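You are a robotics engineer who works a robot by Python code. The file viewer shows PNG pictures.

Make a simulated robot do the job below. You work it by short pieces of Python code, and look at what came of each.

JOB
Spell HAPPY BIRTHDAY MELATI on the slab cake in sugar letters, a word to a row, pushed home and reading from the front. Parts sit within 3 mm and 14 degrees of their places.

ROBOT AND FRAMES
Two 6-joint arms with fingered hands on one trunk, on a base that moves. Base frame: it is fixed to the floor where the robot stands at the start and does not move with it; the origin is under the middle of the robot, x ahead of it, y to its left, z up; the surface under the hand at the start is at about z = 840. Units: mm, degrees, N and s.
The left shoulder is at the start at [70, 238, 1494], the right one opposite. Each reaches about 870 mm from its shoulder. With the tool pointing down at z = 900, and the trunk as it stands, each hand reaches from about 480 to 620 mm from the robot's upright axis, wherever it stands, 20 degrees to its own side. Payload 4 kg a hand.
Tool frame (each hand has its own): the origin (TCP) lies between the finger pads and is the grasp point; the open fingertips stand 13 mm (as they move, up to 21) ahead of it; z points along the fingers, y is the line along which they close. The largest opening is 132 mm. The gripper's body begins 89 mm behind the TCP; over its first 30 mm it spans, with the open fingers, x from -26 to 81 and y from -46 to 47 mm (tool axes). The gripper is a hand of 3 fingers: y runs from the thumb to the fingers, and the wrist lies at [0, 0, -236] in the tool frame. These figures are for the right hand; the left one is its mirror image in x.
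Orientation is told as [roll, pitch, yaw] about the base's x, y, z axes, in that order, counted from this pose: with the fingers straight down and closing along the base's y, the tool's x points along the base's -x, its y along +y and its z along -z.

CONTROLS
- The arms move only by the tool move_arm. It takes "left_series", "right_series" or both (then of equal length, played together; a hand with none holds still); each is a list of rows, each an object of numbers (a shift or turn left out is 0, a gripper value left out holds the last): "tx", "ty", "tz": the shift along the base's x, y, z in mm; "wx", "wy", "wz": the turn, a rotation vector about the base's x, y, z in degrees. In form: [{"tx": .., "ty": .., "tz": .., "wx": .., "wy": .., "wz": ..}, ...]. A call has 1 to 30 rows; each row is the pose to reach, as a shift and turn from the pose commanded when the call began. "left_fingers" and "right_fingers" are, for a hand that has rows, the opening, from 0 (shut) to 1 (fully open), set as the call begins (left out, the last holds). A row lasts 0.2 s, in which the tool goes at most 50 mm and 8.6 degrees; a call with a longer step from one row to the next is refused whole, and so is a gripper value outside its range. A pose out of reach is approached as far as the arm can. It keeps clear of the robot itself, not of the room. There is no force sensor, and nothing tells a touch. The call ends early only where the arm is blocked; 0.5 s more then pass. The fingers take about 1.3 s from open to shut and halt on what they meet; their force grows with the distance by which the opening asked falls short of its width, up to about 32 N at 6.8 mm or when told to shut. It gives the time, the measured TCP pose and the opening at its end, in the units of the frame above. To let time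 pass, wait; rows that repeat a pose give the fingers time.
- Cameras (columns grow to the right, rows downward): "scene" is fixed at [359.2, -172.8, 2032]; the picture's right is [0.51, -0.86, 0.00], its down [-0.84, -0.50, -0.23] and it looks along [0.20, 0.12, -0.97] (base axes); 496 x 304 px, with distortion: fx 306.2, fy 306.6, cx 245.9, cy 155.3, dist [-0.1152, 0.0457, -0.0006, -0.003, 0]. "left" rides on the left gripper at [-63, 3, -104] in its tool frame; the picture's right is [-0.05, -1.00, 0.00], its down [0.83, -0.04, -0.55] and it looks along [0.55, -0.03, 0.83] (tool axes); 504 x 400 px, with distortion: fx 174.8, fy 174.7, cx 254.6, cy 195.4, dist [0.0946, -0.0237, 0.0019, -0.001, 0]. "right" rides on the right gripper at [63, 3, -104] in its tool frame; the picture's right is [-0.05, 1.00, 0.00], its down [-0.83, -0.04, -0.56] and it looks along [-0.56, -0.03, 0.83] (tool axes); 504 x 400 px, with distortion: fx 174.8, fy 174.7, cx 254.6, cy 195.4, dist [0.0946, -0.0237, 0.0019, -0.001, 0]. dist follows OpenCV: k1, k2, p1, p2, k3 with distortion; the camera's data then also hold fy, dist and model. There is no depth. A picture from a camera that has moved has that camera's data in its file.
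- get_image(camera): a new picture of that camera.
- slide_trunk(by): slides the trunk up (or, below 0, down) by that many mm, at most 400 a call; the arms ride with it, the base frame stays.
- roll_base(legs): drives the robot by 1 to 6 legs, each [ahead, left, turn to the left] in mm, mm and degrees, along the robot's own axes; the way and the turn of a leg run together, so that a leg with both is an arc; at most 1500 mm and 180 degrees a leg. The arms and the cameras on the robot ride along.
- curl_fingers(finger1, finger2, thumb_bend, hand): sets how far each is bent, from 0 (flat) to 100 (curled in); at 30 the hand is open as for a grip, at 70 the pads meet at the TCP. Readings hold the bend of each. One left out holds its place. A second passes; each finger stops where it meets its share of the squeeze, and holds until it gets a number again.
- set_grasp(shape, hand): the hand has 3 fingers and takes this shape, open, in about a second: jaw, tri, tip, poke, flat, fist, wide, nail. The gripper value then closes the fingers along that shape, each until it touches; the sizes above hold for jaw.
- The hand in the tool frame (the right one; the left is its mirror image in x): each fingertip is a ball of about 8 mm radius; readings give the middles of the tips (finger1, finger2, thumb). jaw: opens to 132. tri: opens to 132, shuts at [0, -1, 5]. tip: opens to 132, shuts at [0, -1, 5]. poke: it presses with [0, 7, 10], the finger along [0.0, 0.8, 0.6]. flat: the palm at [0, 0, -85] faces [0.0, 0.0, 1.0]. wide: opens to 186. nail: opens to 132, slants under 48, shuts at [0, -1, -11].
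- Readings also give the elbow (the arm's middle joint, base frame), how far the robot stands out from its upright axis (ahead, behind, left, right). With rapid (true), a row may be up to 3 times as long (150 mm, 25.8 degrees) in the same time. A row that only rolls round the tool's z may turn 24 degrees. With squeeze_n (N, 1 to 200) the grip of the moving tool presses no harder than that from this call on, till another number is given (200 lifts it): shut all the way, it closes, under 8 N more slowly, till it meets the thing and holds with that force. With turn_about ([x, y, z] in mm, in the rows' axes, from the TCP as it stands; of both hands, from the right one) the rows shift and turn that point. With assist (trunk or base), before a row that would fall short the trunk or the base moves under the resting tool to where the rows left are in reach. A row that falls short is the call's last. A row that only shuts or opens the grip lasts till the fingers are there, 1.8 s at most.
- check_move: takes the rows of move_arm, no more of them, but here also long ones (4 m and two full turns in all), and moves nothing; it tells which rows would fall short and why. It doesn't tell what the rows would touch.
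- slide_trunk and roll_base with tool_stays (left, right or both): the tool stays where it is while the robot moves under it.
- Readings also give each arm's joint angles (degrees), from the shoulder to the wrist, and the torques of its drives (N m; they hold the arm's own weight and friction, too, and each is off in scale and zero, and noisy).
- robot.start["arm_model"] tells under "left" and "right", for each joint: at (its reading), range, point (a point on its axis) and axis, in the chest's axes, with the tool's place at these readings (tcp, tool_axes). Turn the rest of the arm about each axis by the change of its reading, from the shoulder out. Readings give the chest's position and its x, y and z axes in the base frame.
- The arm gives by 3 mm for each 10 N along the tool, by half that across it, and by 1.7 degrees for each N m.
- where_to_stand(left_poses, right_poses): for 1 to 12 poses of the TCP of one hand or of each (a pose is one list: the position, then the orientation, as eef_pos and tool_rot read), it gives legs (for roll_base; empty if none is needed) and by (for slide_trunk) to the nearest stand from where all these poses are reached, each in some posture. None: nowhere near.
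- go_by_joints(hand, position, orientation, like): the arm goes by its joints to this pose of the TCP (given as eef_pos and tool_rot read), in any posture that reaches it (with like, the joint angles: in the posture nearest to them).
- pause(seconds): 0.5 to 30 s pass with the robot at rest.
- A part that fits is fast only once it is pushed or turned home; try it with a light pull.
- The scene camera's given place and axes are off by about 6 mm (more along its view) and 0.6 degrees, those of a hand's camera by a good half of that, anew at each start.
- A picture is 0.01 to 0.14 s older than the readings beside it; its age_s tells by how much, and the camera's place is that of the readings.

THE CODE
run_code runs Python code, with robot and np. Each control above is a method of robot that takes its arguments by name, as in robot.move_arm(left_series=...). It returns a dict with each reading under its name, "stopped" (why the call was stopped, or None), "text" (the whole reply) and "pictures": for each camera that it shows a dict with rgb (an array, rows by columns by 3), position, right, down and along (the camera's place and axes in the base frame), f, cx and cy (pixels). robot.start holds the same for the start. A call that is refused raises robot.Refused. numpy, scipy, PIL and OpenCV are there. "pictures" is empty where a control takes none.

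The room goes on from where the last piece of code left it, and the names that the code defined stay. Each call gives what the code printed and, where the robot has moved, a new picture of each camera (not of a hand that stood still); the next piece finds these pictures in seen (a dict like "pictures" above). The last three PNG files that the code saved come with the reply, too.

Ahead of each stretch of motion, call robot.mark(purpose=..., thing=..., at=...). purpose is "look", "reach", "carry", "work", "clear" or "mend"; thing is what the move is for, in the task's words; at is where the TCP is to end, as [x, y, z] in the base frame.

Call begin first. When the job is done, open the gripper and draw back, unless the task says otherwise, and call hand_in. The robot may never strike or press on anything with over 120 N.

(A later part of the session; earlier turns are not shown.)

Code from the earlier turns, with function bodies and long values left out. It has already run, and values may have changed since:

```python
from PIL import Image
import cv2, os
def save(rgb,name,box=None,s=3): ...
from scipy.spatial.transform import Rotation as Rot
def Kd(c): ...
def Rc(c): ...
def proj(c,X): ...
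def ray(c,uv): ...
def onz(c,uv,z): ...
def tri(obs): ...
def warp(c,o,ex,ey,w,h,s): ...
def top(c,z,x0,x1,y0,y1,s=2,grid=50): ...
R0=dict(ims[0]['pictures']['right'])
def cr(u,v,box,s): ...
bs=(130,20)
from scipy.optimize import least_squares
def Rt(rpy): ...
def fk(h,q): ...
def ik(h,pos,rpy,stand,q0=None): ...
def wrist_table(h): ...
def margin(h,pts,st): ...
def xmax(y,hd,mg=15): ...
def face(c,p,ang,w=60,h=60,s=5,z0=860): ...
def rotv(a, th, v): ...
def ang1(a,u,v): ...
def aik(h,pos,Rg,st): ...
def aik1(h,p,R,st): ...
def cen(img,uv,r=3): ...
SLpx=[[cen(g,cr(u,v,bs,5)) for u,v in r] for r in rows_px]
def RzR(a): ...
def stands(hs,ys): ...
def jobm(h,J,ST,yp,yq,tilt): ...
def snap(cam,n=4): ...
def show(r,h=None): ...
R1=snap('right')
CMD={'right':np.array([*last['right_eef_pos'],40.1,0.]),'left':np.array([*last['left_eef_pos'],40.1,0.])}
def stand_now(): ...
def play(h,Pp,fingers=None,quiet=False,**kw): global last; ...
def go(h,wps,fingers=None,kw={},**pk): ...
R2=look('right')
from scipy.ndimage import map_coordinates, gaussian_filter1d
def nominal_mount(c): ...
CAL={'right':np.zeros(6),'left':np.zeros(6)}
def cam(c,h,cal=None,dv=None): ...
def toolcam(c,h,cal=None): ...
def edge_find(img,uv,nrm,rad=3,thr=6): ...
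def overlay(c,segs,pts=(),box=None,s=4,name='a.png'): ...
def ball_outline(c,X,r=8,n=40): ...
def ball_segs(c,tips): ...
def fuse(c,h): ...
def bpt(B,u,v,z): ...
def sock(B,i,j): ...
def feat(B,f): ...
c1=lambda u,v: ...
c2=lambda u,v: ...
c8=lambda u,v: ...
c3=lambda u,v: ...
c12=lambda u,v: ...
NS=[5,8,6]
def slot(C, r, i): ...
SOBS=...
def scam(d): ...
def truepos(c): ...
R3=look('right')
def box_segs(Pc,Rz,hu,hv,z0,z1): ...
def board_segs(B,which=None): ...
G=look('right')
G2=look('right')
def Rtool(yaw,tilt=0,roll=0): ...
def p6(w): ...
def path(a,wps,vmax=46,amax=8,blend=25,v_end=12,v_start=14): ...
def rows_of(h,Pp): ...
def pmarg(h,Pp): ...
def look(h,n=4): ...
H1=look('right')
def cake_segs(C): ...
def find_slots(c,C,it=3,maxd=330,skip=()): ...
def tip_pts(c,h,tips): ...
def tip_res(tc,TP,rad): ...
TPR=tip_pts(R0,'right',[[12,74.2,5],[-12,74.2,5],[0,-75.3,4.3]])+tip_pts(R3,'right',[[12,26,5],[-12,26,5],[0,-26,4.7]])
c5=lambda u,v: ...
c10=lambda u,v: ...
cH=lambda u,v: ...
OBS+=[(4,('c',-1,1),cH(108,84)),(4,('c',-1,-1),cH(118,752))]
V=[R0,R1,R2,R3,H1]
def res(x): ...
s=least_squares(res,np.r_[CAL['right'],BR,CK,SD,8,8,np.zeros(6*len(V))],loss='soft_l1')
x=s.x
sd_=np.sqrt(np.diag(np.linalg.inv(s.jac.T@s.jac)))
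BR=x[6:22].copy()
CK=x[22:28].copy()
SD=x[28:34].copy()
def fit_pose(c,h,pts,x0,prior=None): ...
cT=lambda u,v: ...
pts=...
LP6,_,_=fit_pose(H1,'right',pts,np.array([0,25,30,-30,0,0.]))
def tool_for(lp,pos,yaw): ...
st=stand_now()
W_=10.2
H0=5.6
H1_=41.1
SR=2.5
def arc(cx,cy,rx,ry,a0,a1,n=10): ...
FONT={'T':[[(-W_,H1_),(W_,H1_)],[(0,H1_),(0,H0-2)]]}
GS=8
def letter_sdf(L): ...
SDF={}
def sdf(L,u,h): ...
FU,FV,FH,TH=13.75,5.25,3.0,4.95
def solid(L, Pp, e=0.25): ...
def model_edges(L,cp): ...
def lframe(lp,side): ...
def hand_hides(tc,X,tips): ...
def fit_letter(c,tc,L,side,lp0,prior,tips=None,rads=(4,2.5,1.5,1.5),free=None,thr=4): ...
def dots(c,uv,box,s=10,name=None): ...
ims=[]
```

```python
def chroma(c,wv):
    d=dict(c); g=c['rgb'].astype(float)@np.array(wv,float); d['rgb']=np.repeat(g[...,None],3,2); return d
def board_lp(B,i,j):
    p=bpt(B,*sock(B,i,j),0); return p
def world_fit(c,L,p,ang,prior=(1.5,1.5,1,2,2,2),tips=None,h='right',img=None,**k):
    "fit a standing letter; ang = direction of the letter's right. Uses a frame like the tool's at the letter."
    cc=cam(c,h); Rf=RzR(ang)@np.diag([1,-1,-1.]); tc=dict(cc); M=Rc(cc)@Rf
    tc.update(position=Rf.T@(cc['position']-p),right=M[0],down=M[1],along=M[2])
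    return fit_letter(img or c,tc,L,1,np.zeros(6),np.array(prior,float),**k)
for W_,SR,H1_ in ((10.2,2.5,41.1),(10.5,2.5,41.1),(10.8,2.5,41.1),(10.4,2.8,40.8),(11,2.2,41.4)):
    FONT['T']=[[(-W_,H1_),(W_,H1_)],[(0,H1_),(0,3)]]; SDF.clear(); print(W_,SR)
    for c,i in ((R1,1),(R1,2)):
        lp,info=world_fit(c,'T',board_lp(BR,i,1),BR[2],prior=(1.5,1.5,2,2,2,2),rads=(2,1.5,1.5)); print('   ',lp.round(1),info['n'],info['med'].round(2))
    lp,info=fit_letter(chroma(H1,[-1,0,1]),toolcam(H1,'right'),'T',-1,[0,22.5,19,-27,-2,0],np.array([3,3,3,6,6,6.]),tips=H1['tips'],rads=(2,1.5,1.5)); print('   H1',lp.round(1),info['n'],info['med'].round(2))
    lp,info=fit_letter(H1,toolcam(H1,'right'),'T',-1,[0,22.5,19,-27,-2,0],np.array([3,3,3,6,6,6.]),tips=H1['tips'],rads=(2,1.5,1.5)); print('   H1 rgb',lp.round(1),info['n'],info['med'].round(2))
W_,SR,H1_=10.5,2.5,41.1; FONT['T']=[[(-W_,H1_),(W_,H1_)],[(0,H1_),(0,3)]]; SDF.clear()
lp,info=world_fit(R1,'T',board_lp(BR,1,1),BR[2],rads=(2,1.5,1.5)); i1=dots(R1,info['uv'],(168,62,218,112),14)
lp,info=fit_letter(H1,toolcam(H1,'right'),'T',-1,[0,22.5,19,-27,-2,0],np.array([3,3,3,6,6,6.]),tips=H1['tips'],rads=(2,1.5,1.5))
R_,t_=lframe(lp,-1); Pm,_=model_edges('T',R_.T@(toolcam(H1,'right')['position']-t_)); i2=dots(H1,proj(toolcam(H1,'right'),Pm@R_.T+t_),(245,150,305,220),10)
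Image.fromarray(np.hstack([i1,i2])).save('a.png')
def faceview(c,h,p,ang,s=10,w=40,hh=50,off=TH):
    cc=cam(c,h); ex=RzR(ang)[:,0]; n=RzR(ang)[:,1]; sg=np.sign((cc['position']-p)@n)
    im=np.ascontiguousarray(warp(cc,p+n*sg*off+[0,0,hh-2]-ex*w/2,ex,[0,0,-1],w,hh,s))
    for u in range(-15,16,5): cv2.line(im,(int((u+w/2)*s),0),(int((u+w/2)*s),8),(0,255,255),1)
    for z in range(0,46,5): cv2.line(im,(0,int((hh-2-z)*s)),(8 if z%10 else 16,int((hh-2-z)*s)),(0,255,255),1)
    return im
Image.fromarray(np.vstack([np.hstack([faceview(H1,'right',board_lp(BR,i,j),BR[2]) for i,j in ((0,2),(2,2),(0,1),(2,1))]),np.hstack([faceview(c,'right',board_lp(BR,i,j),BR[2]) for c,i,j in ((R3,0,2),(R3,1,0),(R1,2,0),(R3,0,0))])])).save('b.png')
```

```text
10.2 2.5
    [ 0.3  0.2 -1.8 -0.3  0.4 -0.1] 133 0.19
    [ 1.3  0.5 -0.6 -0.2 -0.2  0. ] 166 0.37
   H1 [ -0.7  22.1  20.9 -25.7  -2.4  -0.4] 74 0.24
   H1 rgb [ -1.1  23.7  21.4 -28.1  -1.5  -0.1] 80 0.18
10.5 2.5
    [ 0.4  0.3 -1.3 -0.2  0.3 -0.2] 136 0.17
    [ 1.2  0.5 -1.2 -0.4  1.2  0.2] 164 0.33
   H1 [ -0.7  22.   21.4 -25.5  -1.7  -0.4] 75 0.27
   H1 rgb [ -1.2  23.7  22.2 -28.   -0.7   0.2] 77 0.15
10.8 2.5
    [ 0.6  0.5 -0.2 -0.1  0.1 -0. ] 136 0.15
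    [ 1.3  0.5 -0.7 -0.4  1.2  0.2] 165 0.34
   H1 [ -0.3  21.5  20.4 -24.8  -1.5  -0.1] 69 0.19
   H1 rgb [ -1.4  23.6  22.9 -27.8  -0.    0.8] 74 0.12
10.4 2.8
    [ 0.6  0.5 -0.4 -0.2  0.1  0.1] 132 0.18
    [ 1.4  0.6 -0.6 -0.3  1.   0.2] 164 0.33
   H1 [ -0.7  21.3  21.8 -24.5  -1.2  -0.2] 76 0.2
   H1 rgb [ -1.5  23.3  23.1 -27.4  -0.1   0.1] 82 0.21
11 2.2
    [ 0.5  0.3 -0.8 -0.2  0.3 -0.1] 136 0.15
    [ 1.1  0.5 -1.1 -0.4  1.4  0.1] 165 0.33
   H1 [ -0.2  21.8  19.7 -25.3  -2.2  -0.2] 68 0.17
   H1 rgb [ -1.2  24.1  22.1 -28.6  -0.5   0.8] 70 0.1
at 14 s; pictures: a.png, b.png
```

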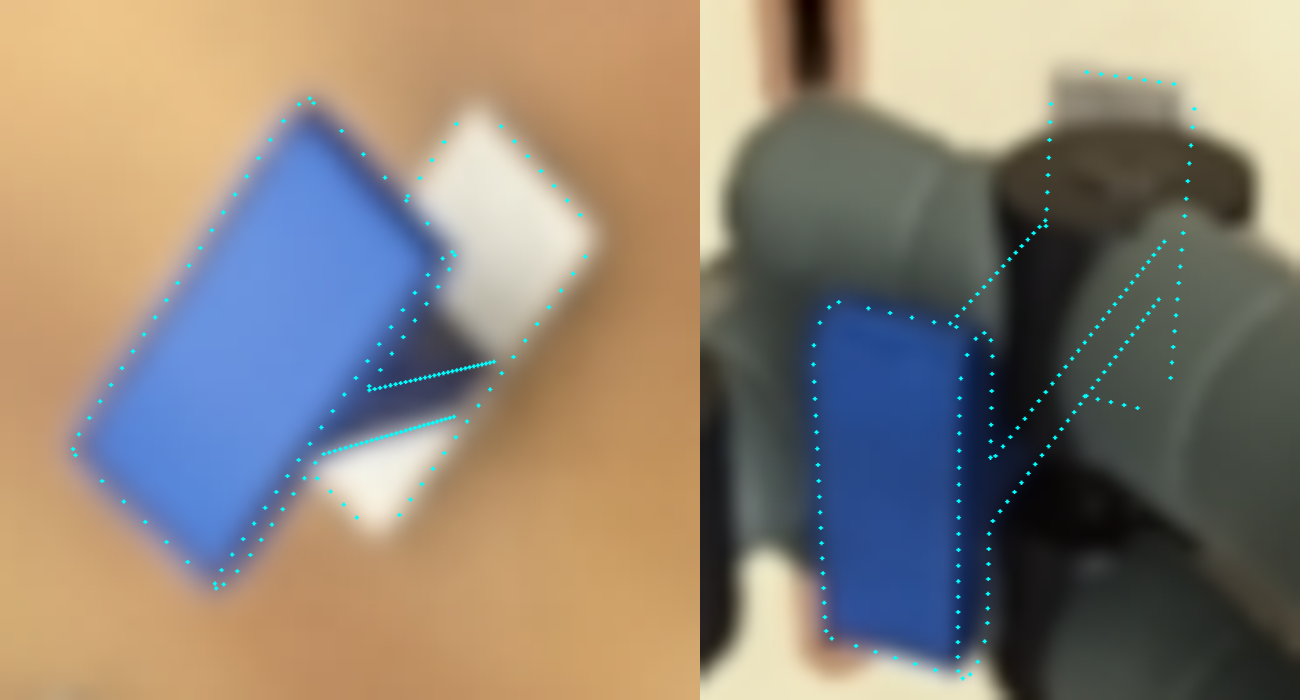

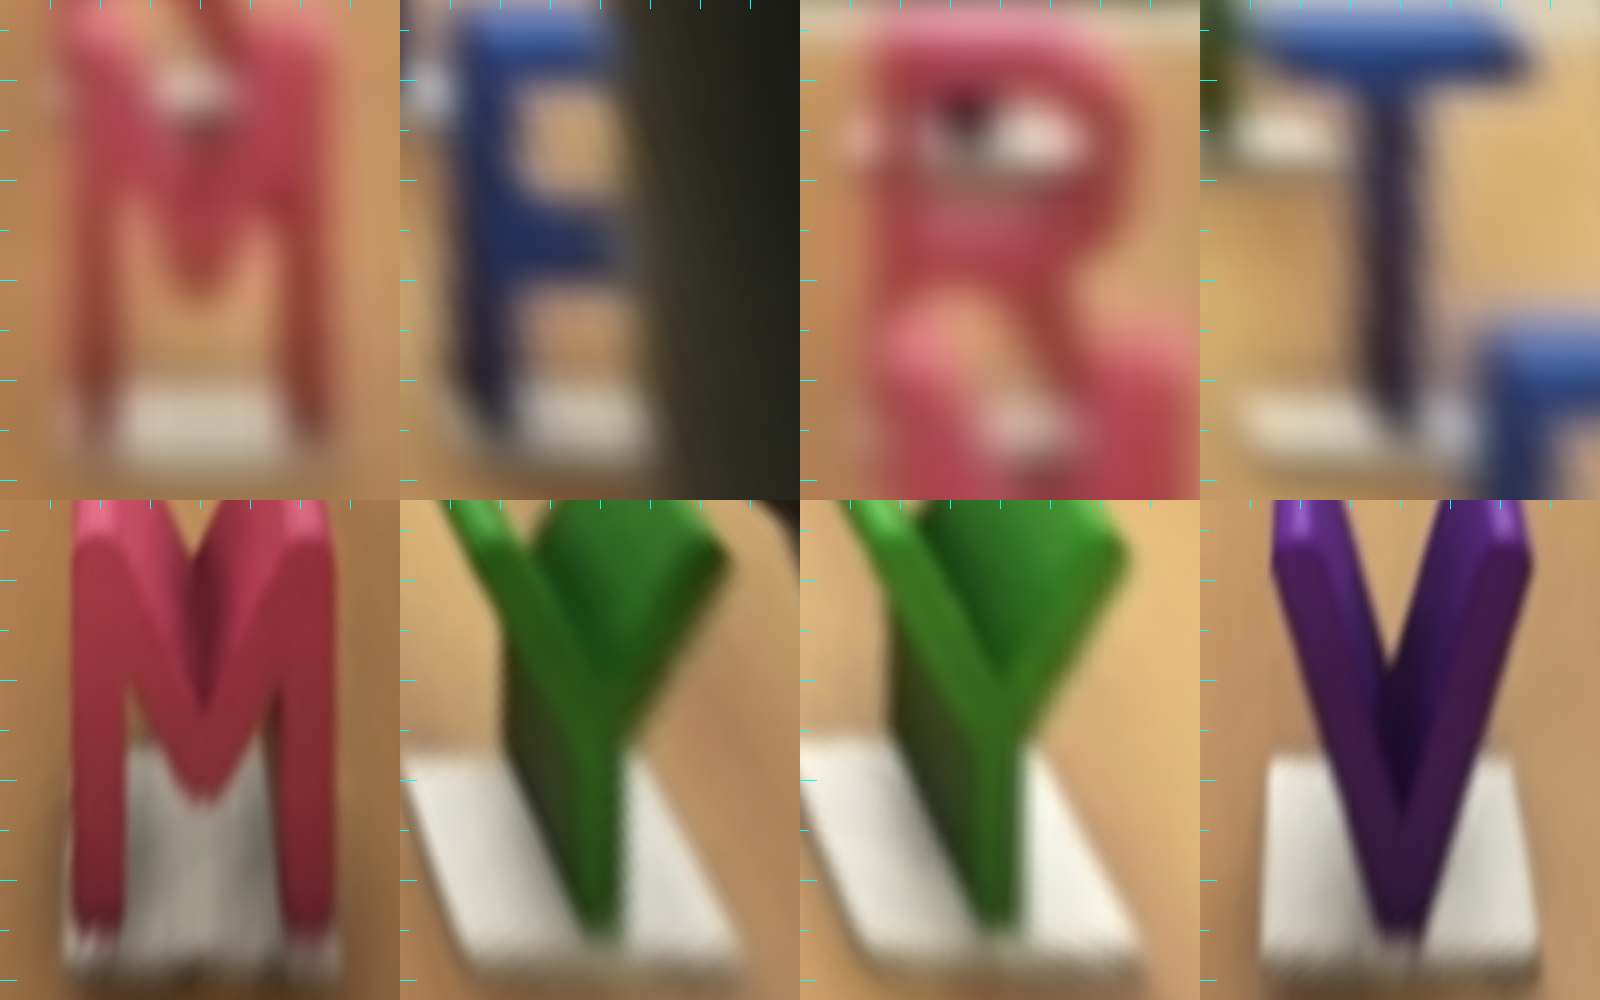

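```python
W_,SR,H0,H1_=10.4,2.6,6.6,41.4; FU,FV,FH,TH=13.9,5.1,4.0,5.0
FONT={'T':[[(-W_,H1_),(W_,H1_)],[(0,H1_),(0,H0)]],
'M':[[(-W_,H0),(-W_,H1_),(0,20.3),(W_,H1_),(W_,H0)]],
'Y':[[(-W_,H1_),(0,24),(W_,H1_)],[(0,24),(0,H0)]],
'P':[[(-W_,H0),(-W_,H1_),(1.5,H1_)]+arc(1.5,31.7,8.9,9.7,90,-90)+[(-W_,22)]],
'R':[[(-W_,H0),(-W_,H1_),(1.5,H1_)]+arc(1.5,32.2,8.9,9.2,90,-90)+[(-W_,23)],[(1,23),(W_,H0)]]}
SDF.clear()
def hand_hides(tc,X,tips):
    hid=np.zeros(len(X),bool); cp=tc['position']
    for t in tips:
        t=np.array(t,float); sg=-1 if abs(t[0])<6 else 1
        for k,(dy,dz,r) in enumerate([(0,0,8),(7,-4,8),(14,-9,8.3),(19,-13,9),(27,-20,9),(34,-28,10),(42,-36,12)]):
            c=t+[0,sg*dy,dz] if sg>0 else t+[0,-dy*.8,dz*1.3]
            v=X-cp; Ln=np.linalg.norm(v,axis=1); v=v/Ln[:,None]; s=np.minimum(v@(c-cp),Ln)
            hid|=np.linalg.norm(cp+v*s[:,None]-c,axis=1)<r+.3
    return hid
pts=[((12.6,-5,-40.1),cT(497,468)),((-12.4,-5,-43),cT(515,885)),((-12.4,5,-43),cT(665,925)),((12.6,5,-40.1),cT(712,520)),((13.9,-5.1,0),cT(782,198)),((13.9,5.1,0),cT(940,212))]
print(fit_pose(H1,'right',pts,np.array([0,25,30,-30,0,0.])))
for im in (H1,chroma(H1,[-1,0,1])):
    lp,info=fit_letter(im,toolcam(H1,'right'),'T',-1,[-.8,22.8,21.8,-26.5,-1.2,0],np.array([3,3,3,6,6,6.]),tips=H1['tips'],rads=(2,1.5,1.5)); print(lp.round(1),info['n'],info['med'].round(2))
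LP6=np.array([-.5,22.7,21.2,-26.3,-1.8,0.2])
tg=slot(CK,2,4); p=tool_for(LP6,tg+[0,0,26],CK[2]-90); print(tg,p.round(1))
robot.mark(purpose='mend',thing='sugar letter T',at=p[:3].round(0).tolist())
r=go('right',[p+[8,8,12,0,0,-2],p],blend=20,vmax=30,amax=5)
H2=look('right',8); print(H2['tcp']-H2['cmd'][:3],H2['tips'].tolist())
overlay(cam(H2,'right'),cake_segs(CK),box=(120,40,440,260),s=5);
```

```text
(array([ -0.63402152,  22.56391989,  22.04437395, -26.70796306,  -1.13906959,   0.41290857]), array([0.41165394, 0.27972085, 0.73092349, 0.43999831, 0.49432229, 0.60541487]), array([ 1.7,  0.6, -0.6, -0.1,  0.4,  0.5, -1.3, -0.8,  0.2, -0.4, -0.2,  0.1]))
[ -1.9  23.8  23.3 -27.9  -1.1  -0. ] 85 0.21
[ -1.5  22.2  22.7 -25.5  -2.   -0.4] 76 0.26
[573.79846908 -22.2294801  908.89837484] [562.9 -21.7 964.  -95.1   1.8  26.3]
t=16.1 n=8 cmd=[562.9 -21.7 964.  -95.1   1.8  26.3] err=[ 0.2 -1.5  0.8] rot=[-0.2  -0.19 -0.21] w=0.1 chestz=1495.1 stop=None
[-0.2269727  -2.06272701  1.35504212] [[12.5, 1.3, 3.9], [-12.0, 2.0, 4.8], [-0.2, -3.3, 1.5]]
at 16 s; pictures: scene, right, a.png
```

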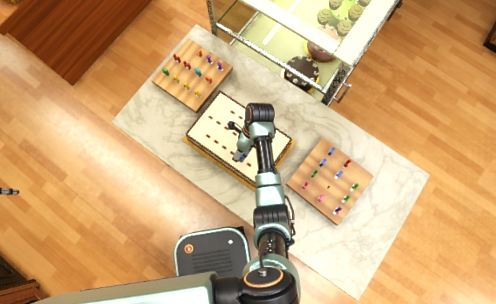

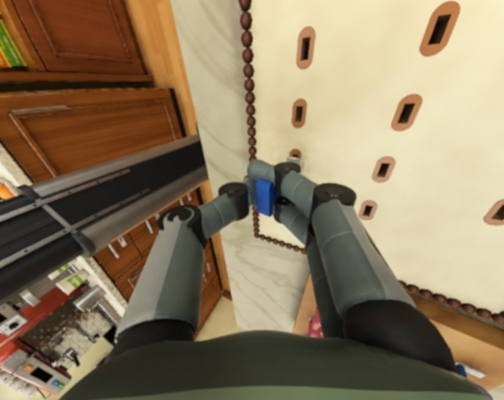

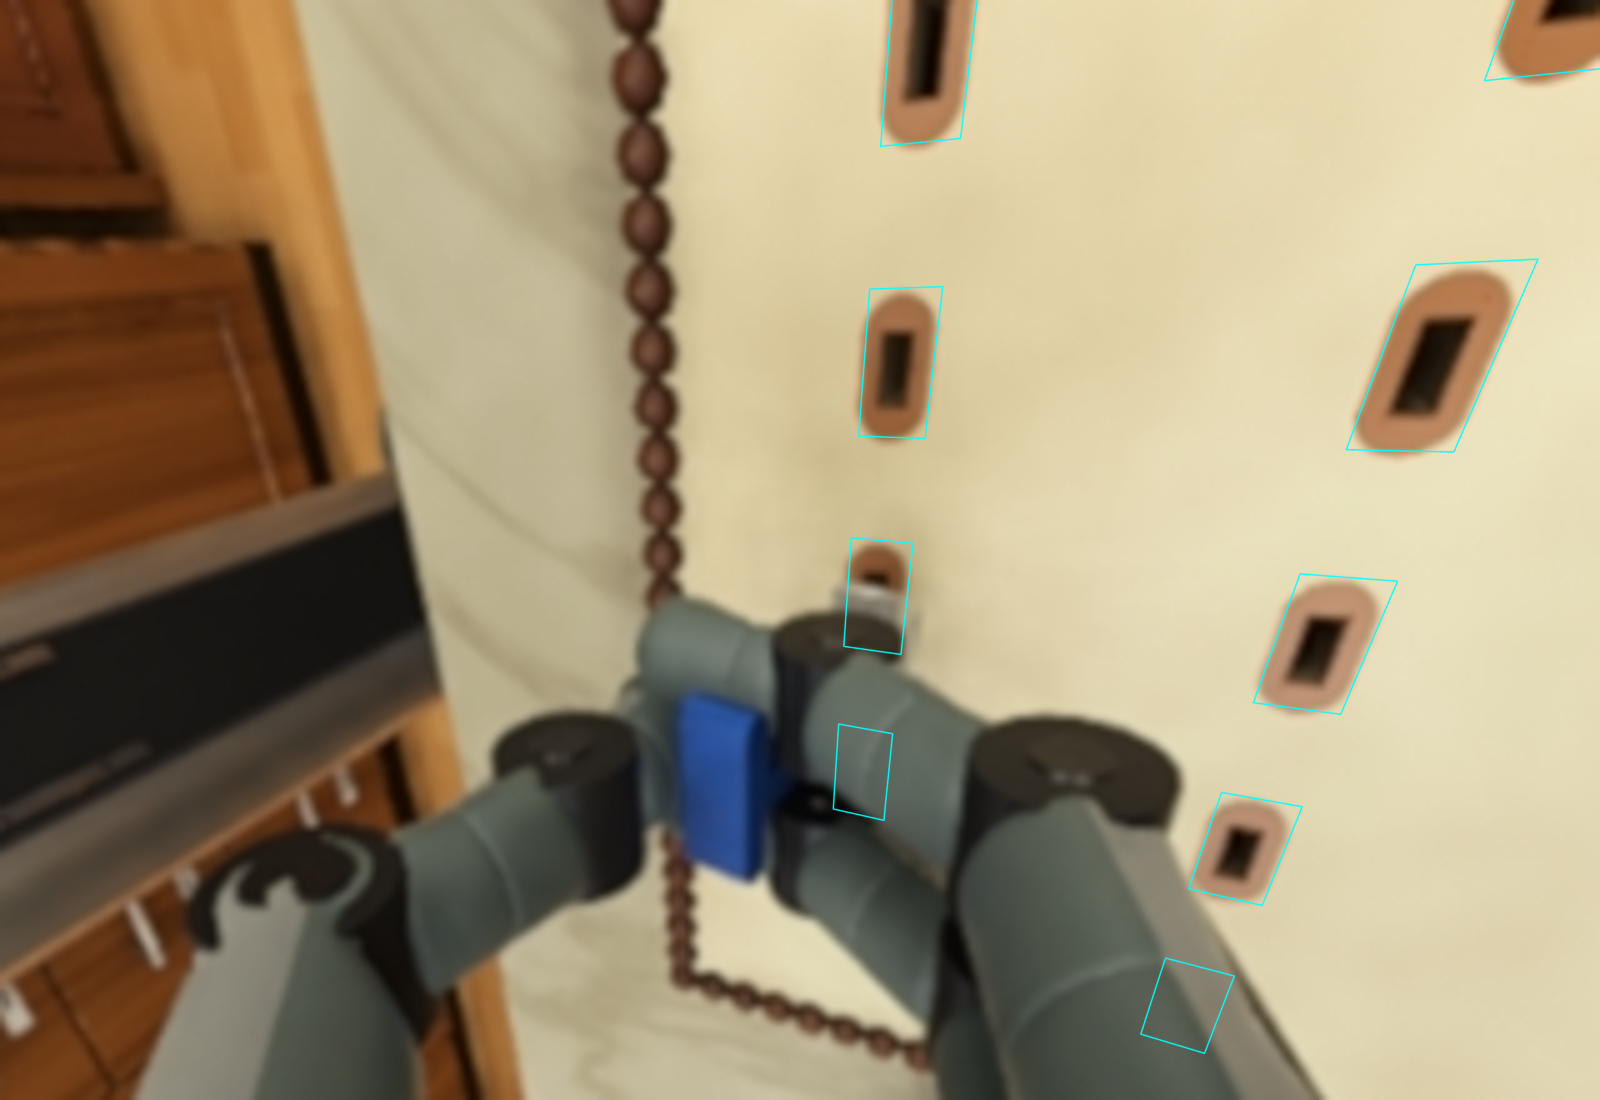

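```python
H2['slots']=find_slots(cam(H2,'right'),CK); print(list(H2['slots']))
ims=[]
for im in (H2,chroma(H2,[-1,0,1])):
    lp,info=fit_letter(im,toolcam(H2,'right'),'T',-1,[-.8,28,17,-35,-1.2,0],np.array([3,3,3,6,6,6.]),tips=H2['tips'],rads=(3,2,1.5,1.5)); print(lp.round(1),info['n'],info['med'].round(2))
R_,t_=lframe(lp,-1); Pm,_=model_edges('T',R_.T@(toolcam(H2,'right')['position']-t_)); i2=dots(H2,proj(toolcam(H2,'right'),Pm@R_.T+t_),(245,145,315,225),11)
Image.fromarray(np.hstack([overlay(H2,[],box=(245,145,315,225),s=11,name=None),i2])).save('a.png')
```

```text
[(1, 4), (1, 5), (2, 2), (2, 3)]
[  0.4  30.6  16.1 -39.4  -0.6  -0.7] 81 0.2
[  0.5  27.7  19.5 -34.7   0.3   0.3] 82 0.23
at 16 s; pictures: a.png
```

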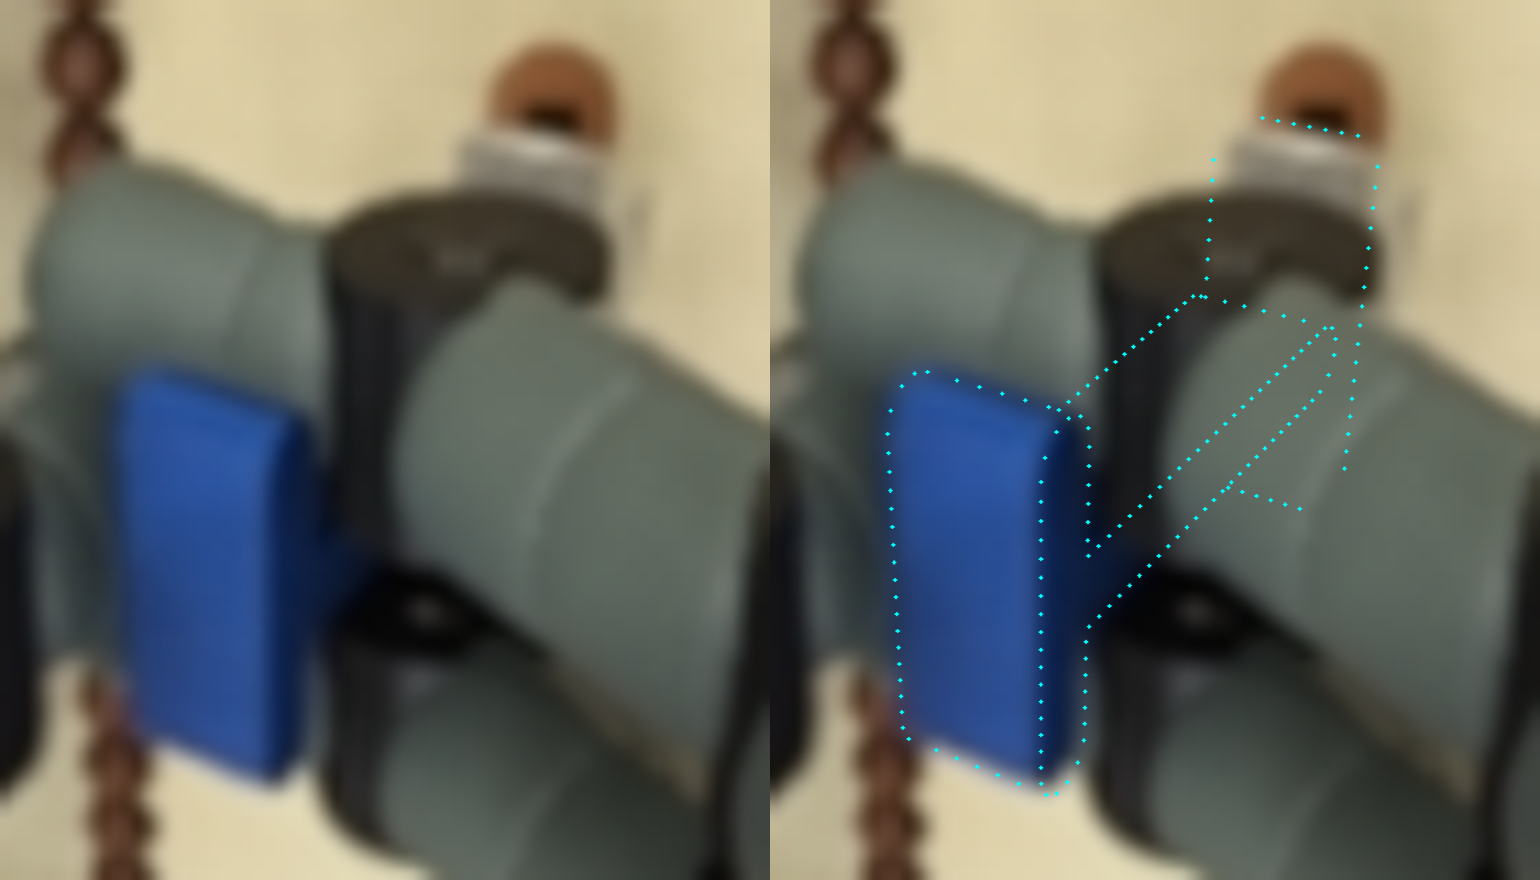

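```python
H2['rgb']=snap('right',24)['rgb']
im=overlay(H2,[],box=(280,145,315,180),s=24,name=None).astype(float)
a=np.clip((im-110)*2.1,0,255); b=np.clip(128+(im[...,2]-im[...,0]+45)*4,0,255)
Image.fromarray(np.hstack([a,np.repeat(b[...,None],3,2)]).astype(np.uint8)).save('a.png')
S2=snap('scene',10); save(S2['rgb'],'b.png',(210,110,290,190),10)
L2=snap('left',1)
print(proj(L2,tg))
```

```text
[[-10000. -10000.]]
at 16 s; pictures: a.png, b.png
```

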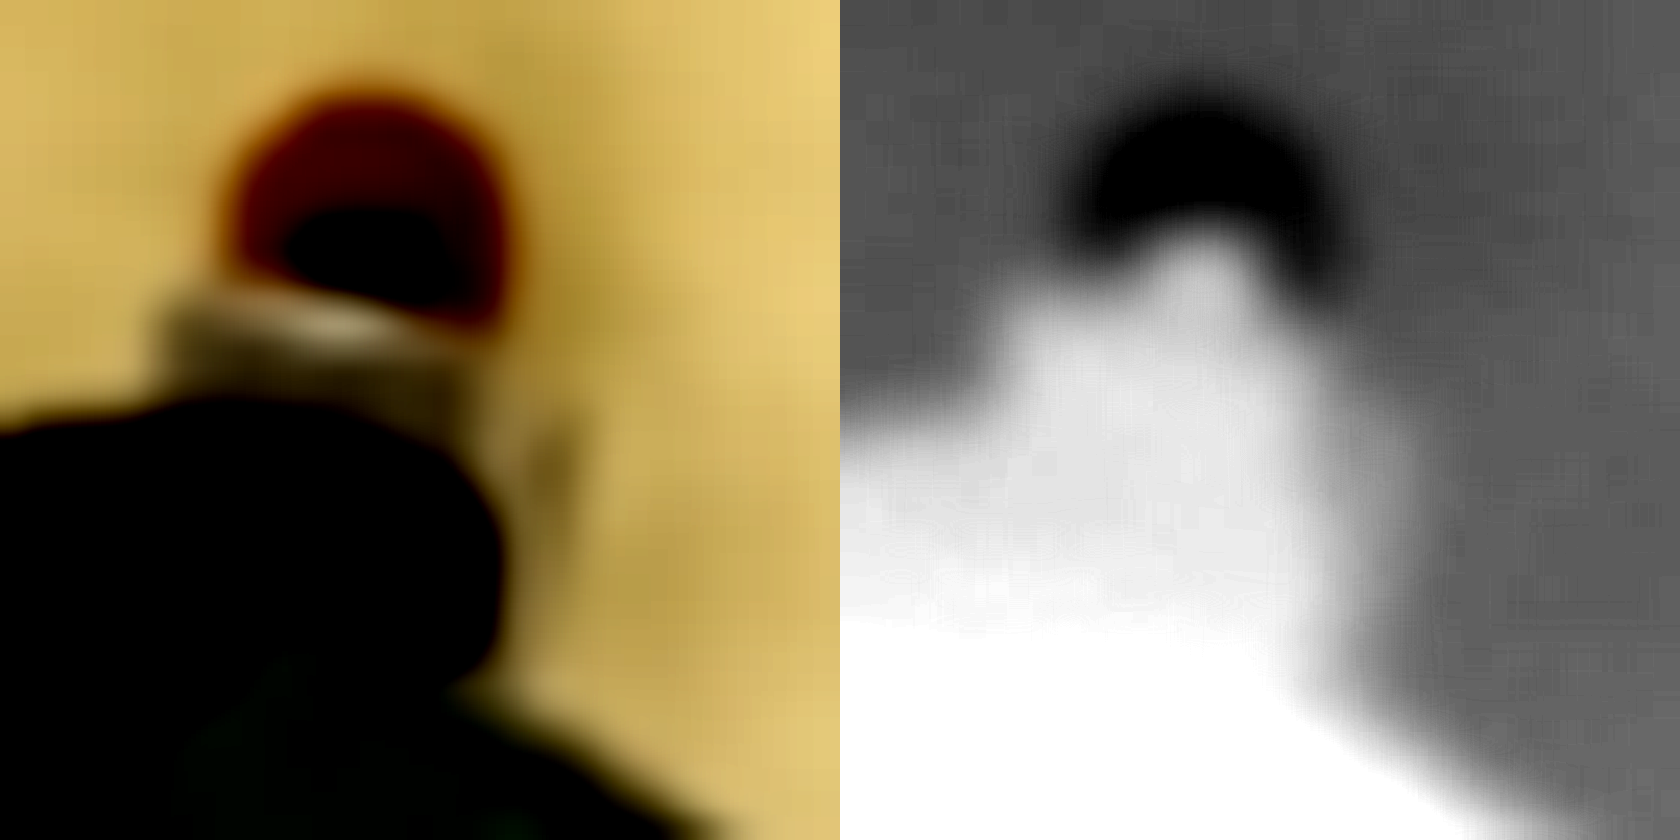

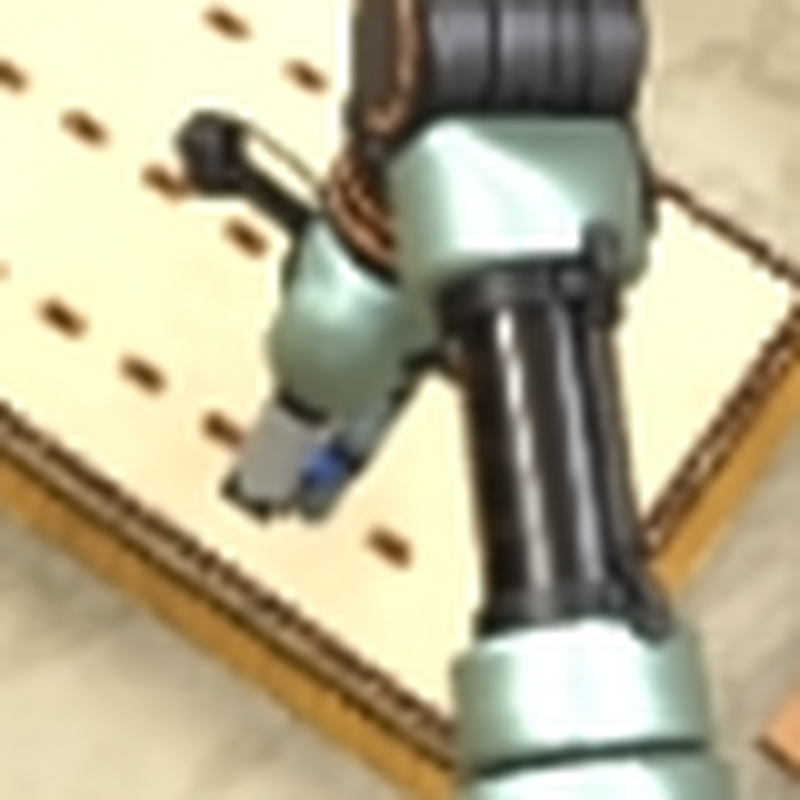

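```python
def register(c,h,C):
    "correct the view's tool pose by the slots it shows"
    c['slots']=find_slots(cam(c,h,dv=np.zeros(6)),C)
    if not c['slots']: return
    X=[slot(C,*k) for k in c['slots']]; uv=np.array(list(c['slots'].values()))
    s=least_squares(lambda d: np.r_[((proj(cam(c,h,dv=d),X)-uv)/.2).ravel(),d/[.6,.6,.6,.1,.1,.1]],np.zeros(6),loss='soft_l1'); c['dv']=s.x
    print('slots',len(X),'dv',s.x.round(2),'rms',(np.sqrt((s.fun[:-6]**2).mean())*.2).round(2))
register(H2,'right',CK)
c24=lambda u,v: cr(u,v,(280,145),24); c11=lambda u,v: cr(u,v,(245,145),11)
tc=toolcam(H2,'right')
lines=[((12,-5.1,-4),(1,0,0),c24(157,350)),((11,5.1,-4),(1,0,0),c24(474,420)),((13.9,0,0),(0,1,0),c24(330,305)),((13.9,-3,0),(0,1,0),c24(230,285)),
((5,-5,-44),(1,0,0),c11(116,450)),((-7,-5,-44),(1,0,0),c11(124,660)),((5,5,-44),(1,0,0),c11(271,520)),((-7,5,-44),(1,0,0),c11(271,720)),
((12.65,-2,-40.1),(0,1,0),c11(190,374)),((12.65,3,-40.1),(0,1,0),c11(270,400)),((-12.4,-2,-43),(0,1,0),c11(175,750)),((-12.4,3,-43),(0,1,0),c11(250,783)),((-7,5,-38.8),(1,0,0),c11(308,720))]
for tw,tt in ((4.5,1.7),(3.5,.8)):
    def f(x):
        R=Rot.from_rotvec(x[3:6],degrees=True).as_matrix(); o=[]
        for p,t,uv in lines:
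            a,b=proj(tc,[x[:3]+R@p,x[:3]+R@(np.array(p)+t)]); d=(b-a)/np.linalg.norm(b-a); o.append(((uv-a)@[d[1],-d[0]])/.3)
        o+=list((proj(tc,x[:3]+R@[tw,tt,x[6]])[0]-c24(590,405))/.5); return np.array(o)
    s=least_squares(f,[0,28,18,-36,0,0,18]); print(s.x.round(1),np.sqrt(np.diag(np.linalg.inv(s.jac.T@s.jac))).round(1),s.fun.round(1))
    cc=cam(H2,'right'); R=Rot.from_rotvec(s.x[3:6],degrees=True).as_matrix()
    for z in (-44,0,s.x[6]): print('  ',z,(RzR(CK[2]).T@(cc['ptool']+cc['Rtool']@(s.x[:3]+R@[0,0,z])-tg)).round(1))
```

```text
slots 4 dv [ 0.39  0.64 -0.14  0.01 -0.01  0.02] rms 0.1
[ -0.6  28.5  19.2 -36.   -1.1   1.2  17.3] [0.3 0.2 0.5 0.4 0.4 0.7 1. ] [ 0.3 -1.8 -0.6 -0.7  1.6  0.8 -0.2 -1.7  0.1 -0.2  0.6  0.5  0.6  1.   1.2]
   -44 [-1.1 -1.7 69.8]
   0 [ 6.5 -1.6 26.5]
   17.28111591463596 [ 9.4 -1.6  9.5]
[ -0.6  28.5  19.2 -36.   -1.1   1.2  19.7] [0.3 0.2 0.5 0.3 0.4 0.7 1. ] [ 0.3 -1.8 -0.6 -0.7  1.6  0.7 -0.2 -1.7  0.1 -0.2  0.6  0.5  0.6  0.9  1.1]
   -44 [-1.1 -1.7 69.8]
   0 [ 6.5 -1.6 26.5]
   19.680144299603437 [ 9.9 -1.6  7.1]
at 16 s; pictures: none, as the robot has not moved
```

```python
RK=RzR(CK[2]); A0=CMD['right'].copy()
def d6(u,v,z): return np.r_[RK@[u,v,z],0,0,0]
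r=play('right',[A0+d6(*w) for w in ((-2,.3,-.5),(-5,.8,-2),(-8,1.3,-4),(-9.6,1.6,-5.5))])
H3=look('right',12); register(H3,'right',CK); print(RK.T@(cam(H3,'right')['ptool']-cam(H2,'right')['ptool']))
def enh(c,box,s=14):
    im=overlay(c,[],box=box,s=s,name=None).astype(float); return np.clip((im-60)*1.45,0,255).astype(np.uint8)
Image.fromarray(np.hstack([enh(H2,(255,140,315,190)),enh(H3,(255,140,315,190))])).save('a.png')
print(proj(cam(H3,'right'),[tg+RK@[a,b,0] for a,b in ((-2.2,5),(2.2,5),(0,0))]))
```

```text
t=17.1 n=4 cmd=[553.4 -19.2 958.5 -95.1   1.8  26.3] err=[ 1.4 -1.6  1.1] rot=[-0.11 -0.3  -0.11] w=0.1 chestz=1495.1 stop=None
slots 4 dv [-0.79  1.51  0.02  0.01 -0.   -0.03] rms 0.29
[-9.39382502  3.00999345 -5.73388127]
[[300.77737632 160.85836507]
 [305.91678283 161.45963037]
 [302.69143185 166.53836344]]
at 17 s; pictures: scene, right, a.png
```

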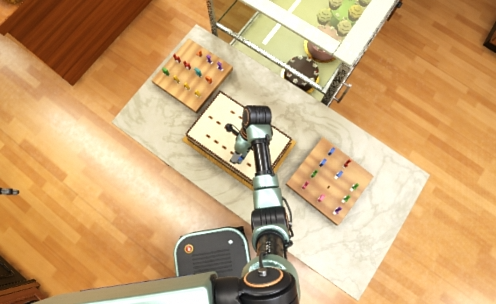

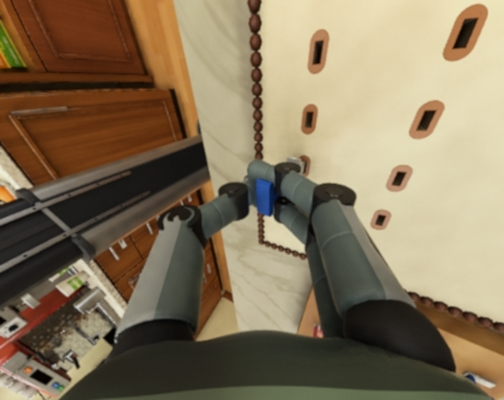

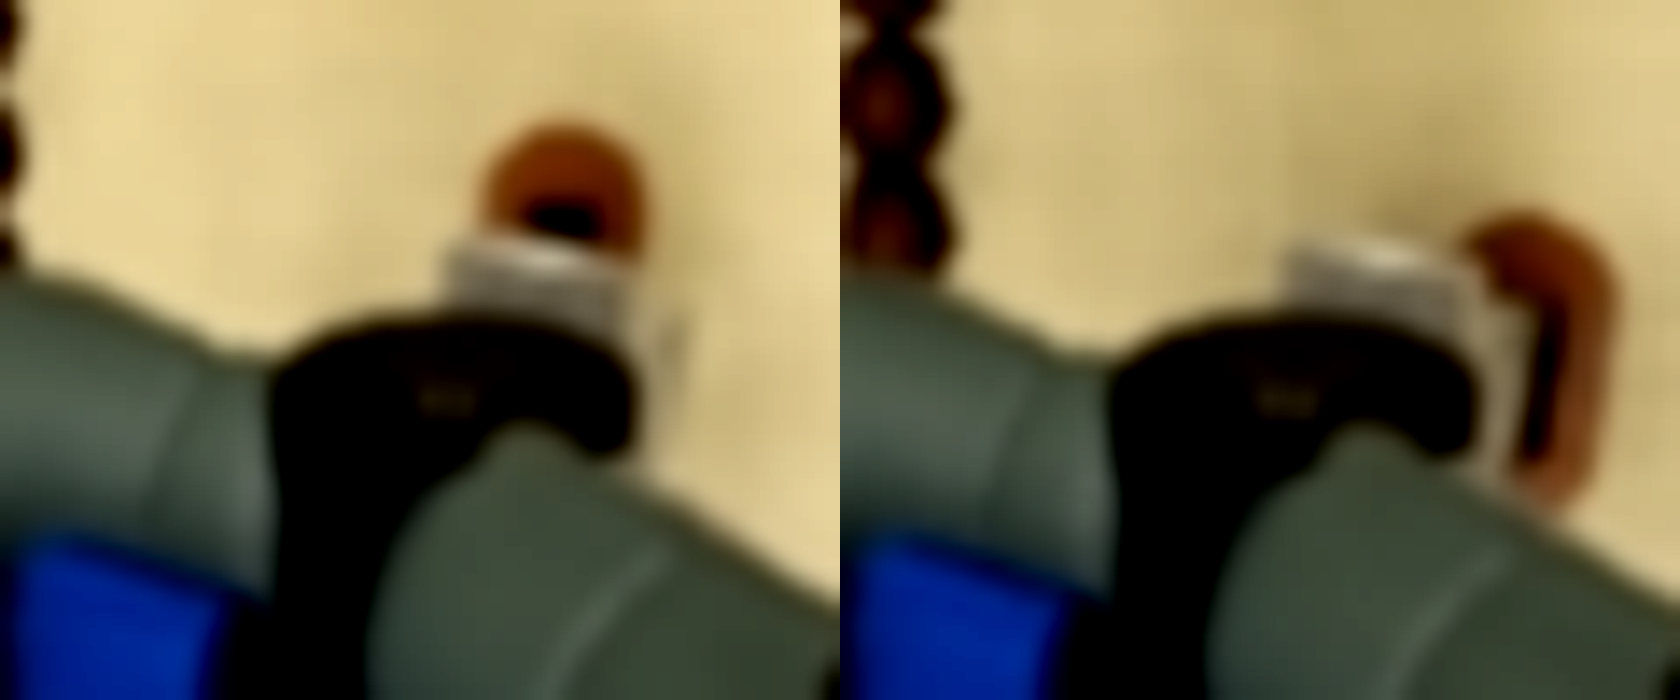

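```python
cc=cam(H3,'right'); print({k:(proj(cc,slot(CK,*k))[0]-v).round(2) for k,v in H3['slots'].items()})
c14=lambda u,v: cr(u-840,v,(255,140),14)
print('hole corners',((onz(cc,[c14(1572,298),c14(1546,468)],CK[3])-tg)@RK).round(1))
for dz in (1,3,5): print(dz,((onz(cc,[c14(1537,312),c14(1516,455)],CK[3]+dz)-tg)@RK).round(1))
print('ring',((onz(cc,[c14(1530,208),c14(1620,310),c14(1597,450)],CK[3])-tg)@RK).round(1))
im=warp(cam(H1,'right'),slot(CK,1,1)-RK@[10,15,0],RK[:,1],RK[:,0],30,20,30); Image.fromarray(im).save('a.png')
```

```text
{(1, 4): array([-0.09,  0.15]), (1, 5): array([0.05, 0.06]), (2, 2): array([-0.18, -0.06]), (2, 3): array([ 0.35, -0.68])}
hole corners [[ 2.9  5.7  0. ]
 [ 2.6 -5.8  0. ]]
1 [[ 1.1  4.9  1. ]
 [ 0.9 -4.7  1. ]]
3 [[ 1.5  5.7  3. ]
 [ 1.2 -3.8  3. ]]
5 [[ 1.8  6.5  5. ]
 [ 1.6 -2.9  5. ]]
ring [[-0.3 11.   0. ]
 [ 5.8  5.3  0. ]
 [ 5.6 -4.1  0. ]]
at 17 s; pictures: a.png
```

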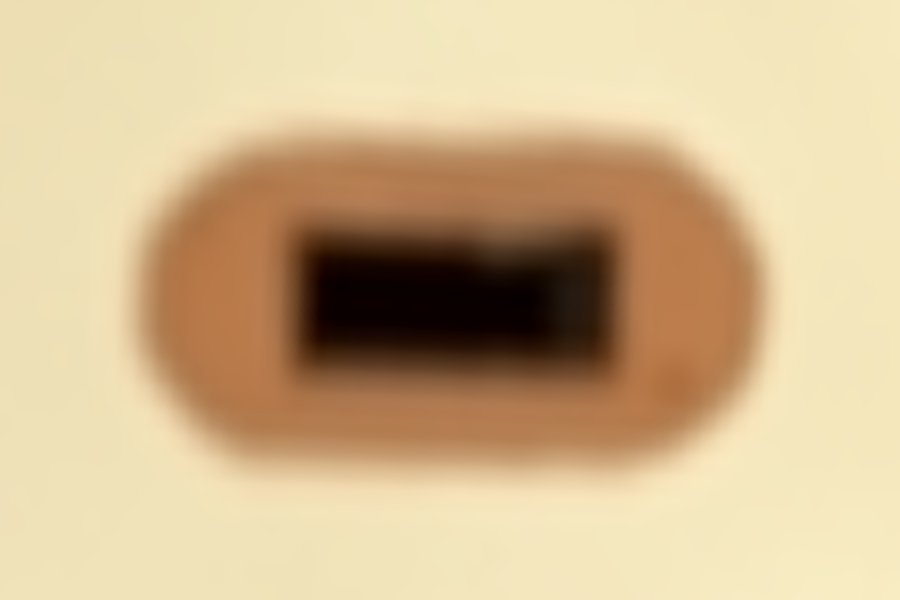

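```python
A1=CMD['right'].copy()
r=play('right',[A1+d6(*w) for w in ((.6,-.5,-1),(.7,-.6,-3),(1,-.6,-5),(1.4,-.6,-7),(2,-.6,-9))])
H4=look('right',12); register(H4,'right',CK); print(RK.T@(cam(H4,'right')['ptool']-cam(H3,'right')['ptool']))
Image.fromarray(np.hstack([enh(H3,(250,140,320,225),11),enh(H4,(250,140,320,225),11)])).save('a.png')
```

```text
t=18.4 n=5 cmd=[555.4 -20.  949.5 -95.1   1.8  26.3] err=[ 0.  -0.5  1.1] rot=[-0.21 -0.29 -0.11] w=0.1 chestz=1495.1 stop=None
slots 4 dv [-0.37  0.69 -0.28  0.01 -0.   -0.02] rms 0.55
[ 1.88855237 -0.74120124 -9.7406796 ]
at 18 s; pictures: scene, right, a.png
```

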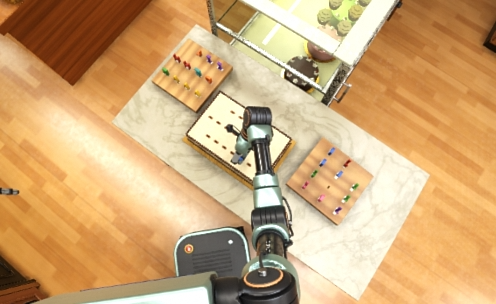

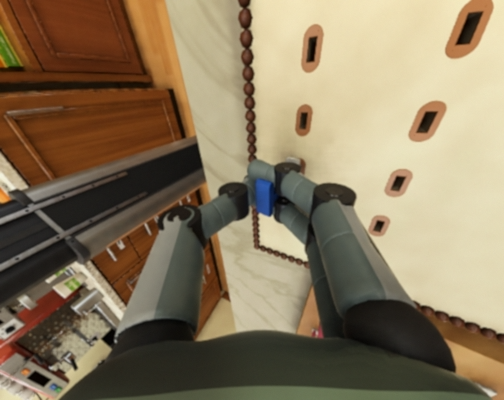

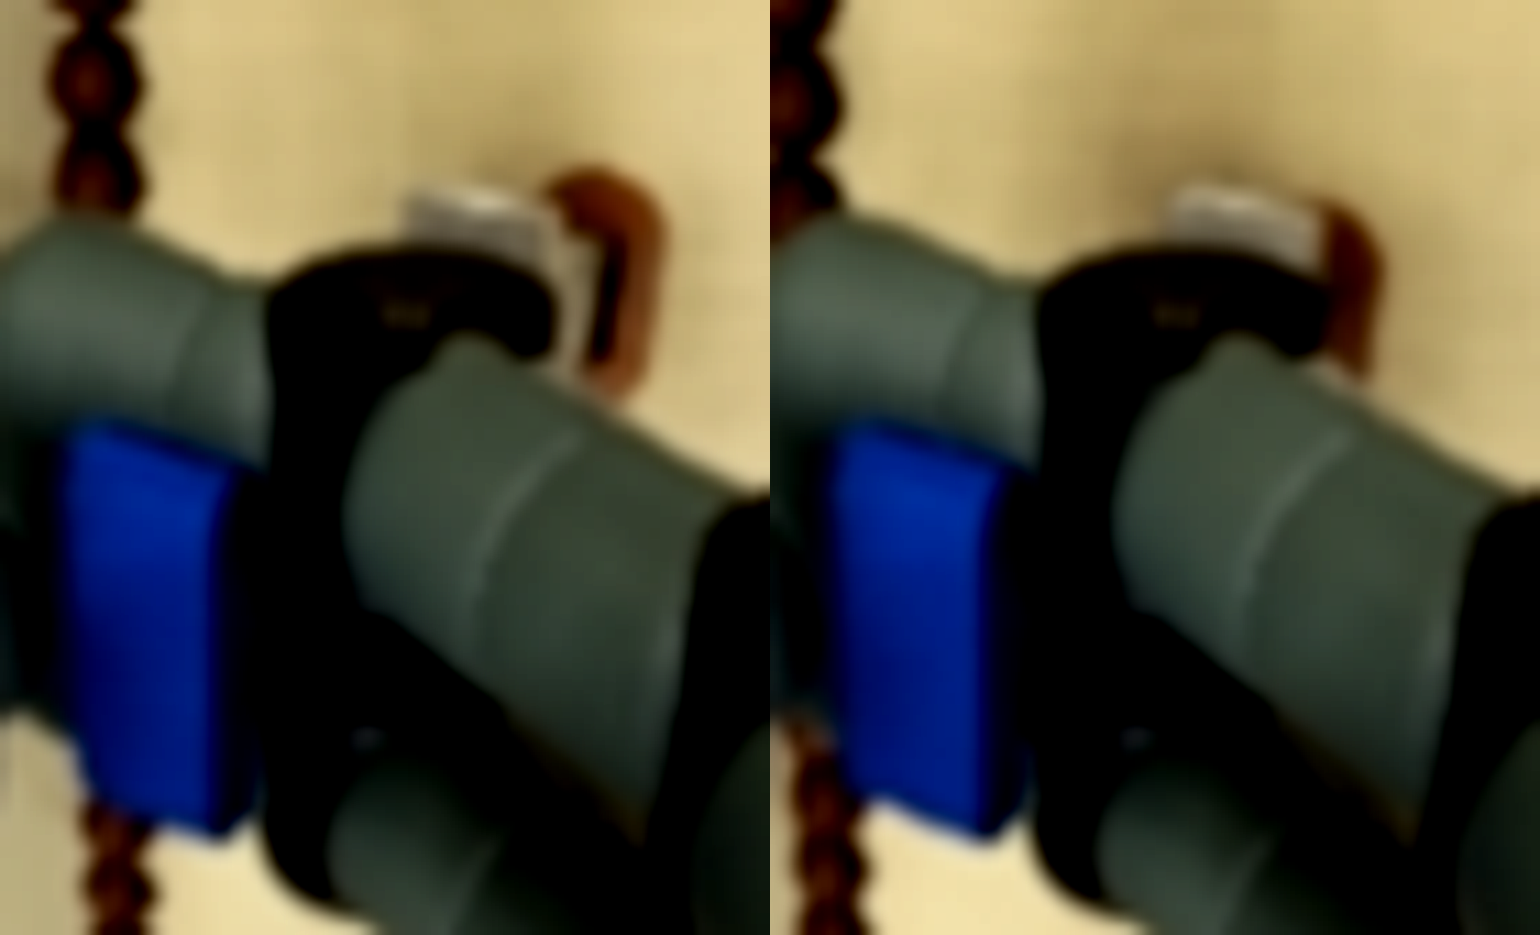

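```python
A2=CMD['right'].copy()
r=play('right',[A2+d6(*w) for w in ((2,0,-1),(4.5,0,-2.5),(6.5,0,-5),(7.5,0,-8),(8,0,-11),(8,0,-13))])
H5=look('right',12); register(H5,'right',CK); print(RK.T@(cam(H5,'right')['ptool']-cam(H4,'right')['ptool']))
lp,info=fit_letter(H5,toolcam(H5,'right'),'T',-1,[-.5,23,20,-27,-1.2,0],np.array([3,3,3,6,6,6.]),tips=H5['tips'],rads=(4,2,1.5,1.5)); print(lp.round(1),info['n'],info['med'].round(2))
cc=cam(H5,'right'); print((RK.T@(cc['ptool']+cc['Rtool']@lp[:3]-tg)).round(1))
Image.fromarray(np.hstack([enh(H5,(250,140,320,225),11),dots(H5,info['uv'],(250,140,320,225),11)])).save('a.png')
```

```text
t=19.9 n=6 cmd=[563.3 -20.7 936.5 -95.1   1.8  26.3] err=[ 0.3 -1.1 -0.3] rot=[-0.21 -0.29 -0.11] w=0.1 chestz=1493.9 stop=None
slots 3 dv [-0.51  0.74 -0.08 -0.01 -0.01 -0.03] rms 0.52
[  7.79704722  -0.6845621  -12.70383776]
[ -0.9  22.8  21.2 -26.8  -2.    0.2] 86 0.13
[ 0.8 -0.4 -1. ]
at 20 s; pictures: scene, right, a.png
```

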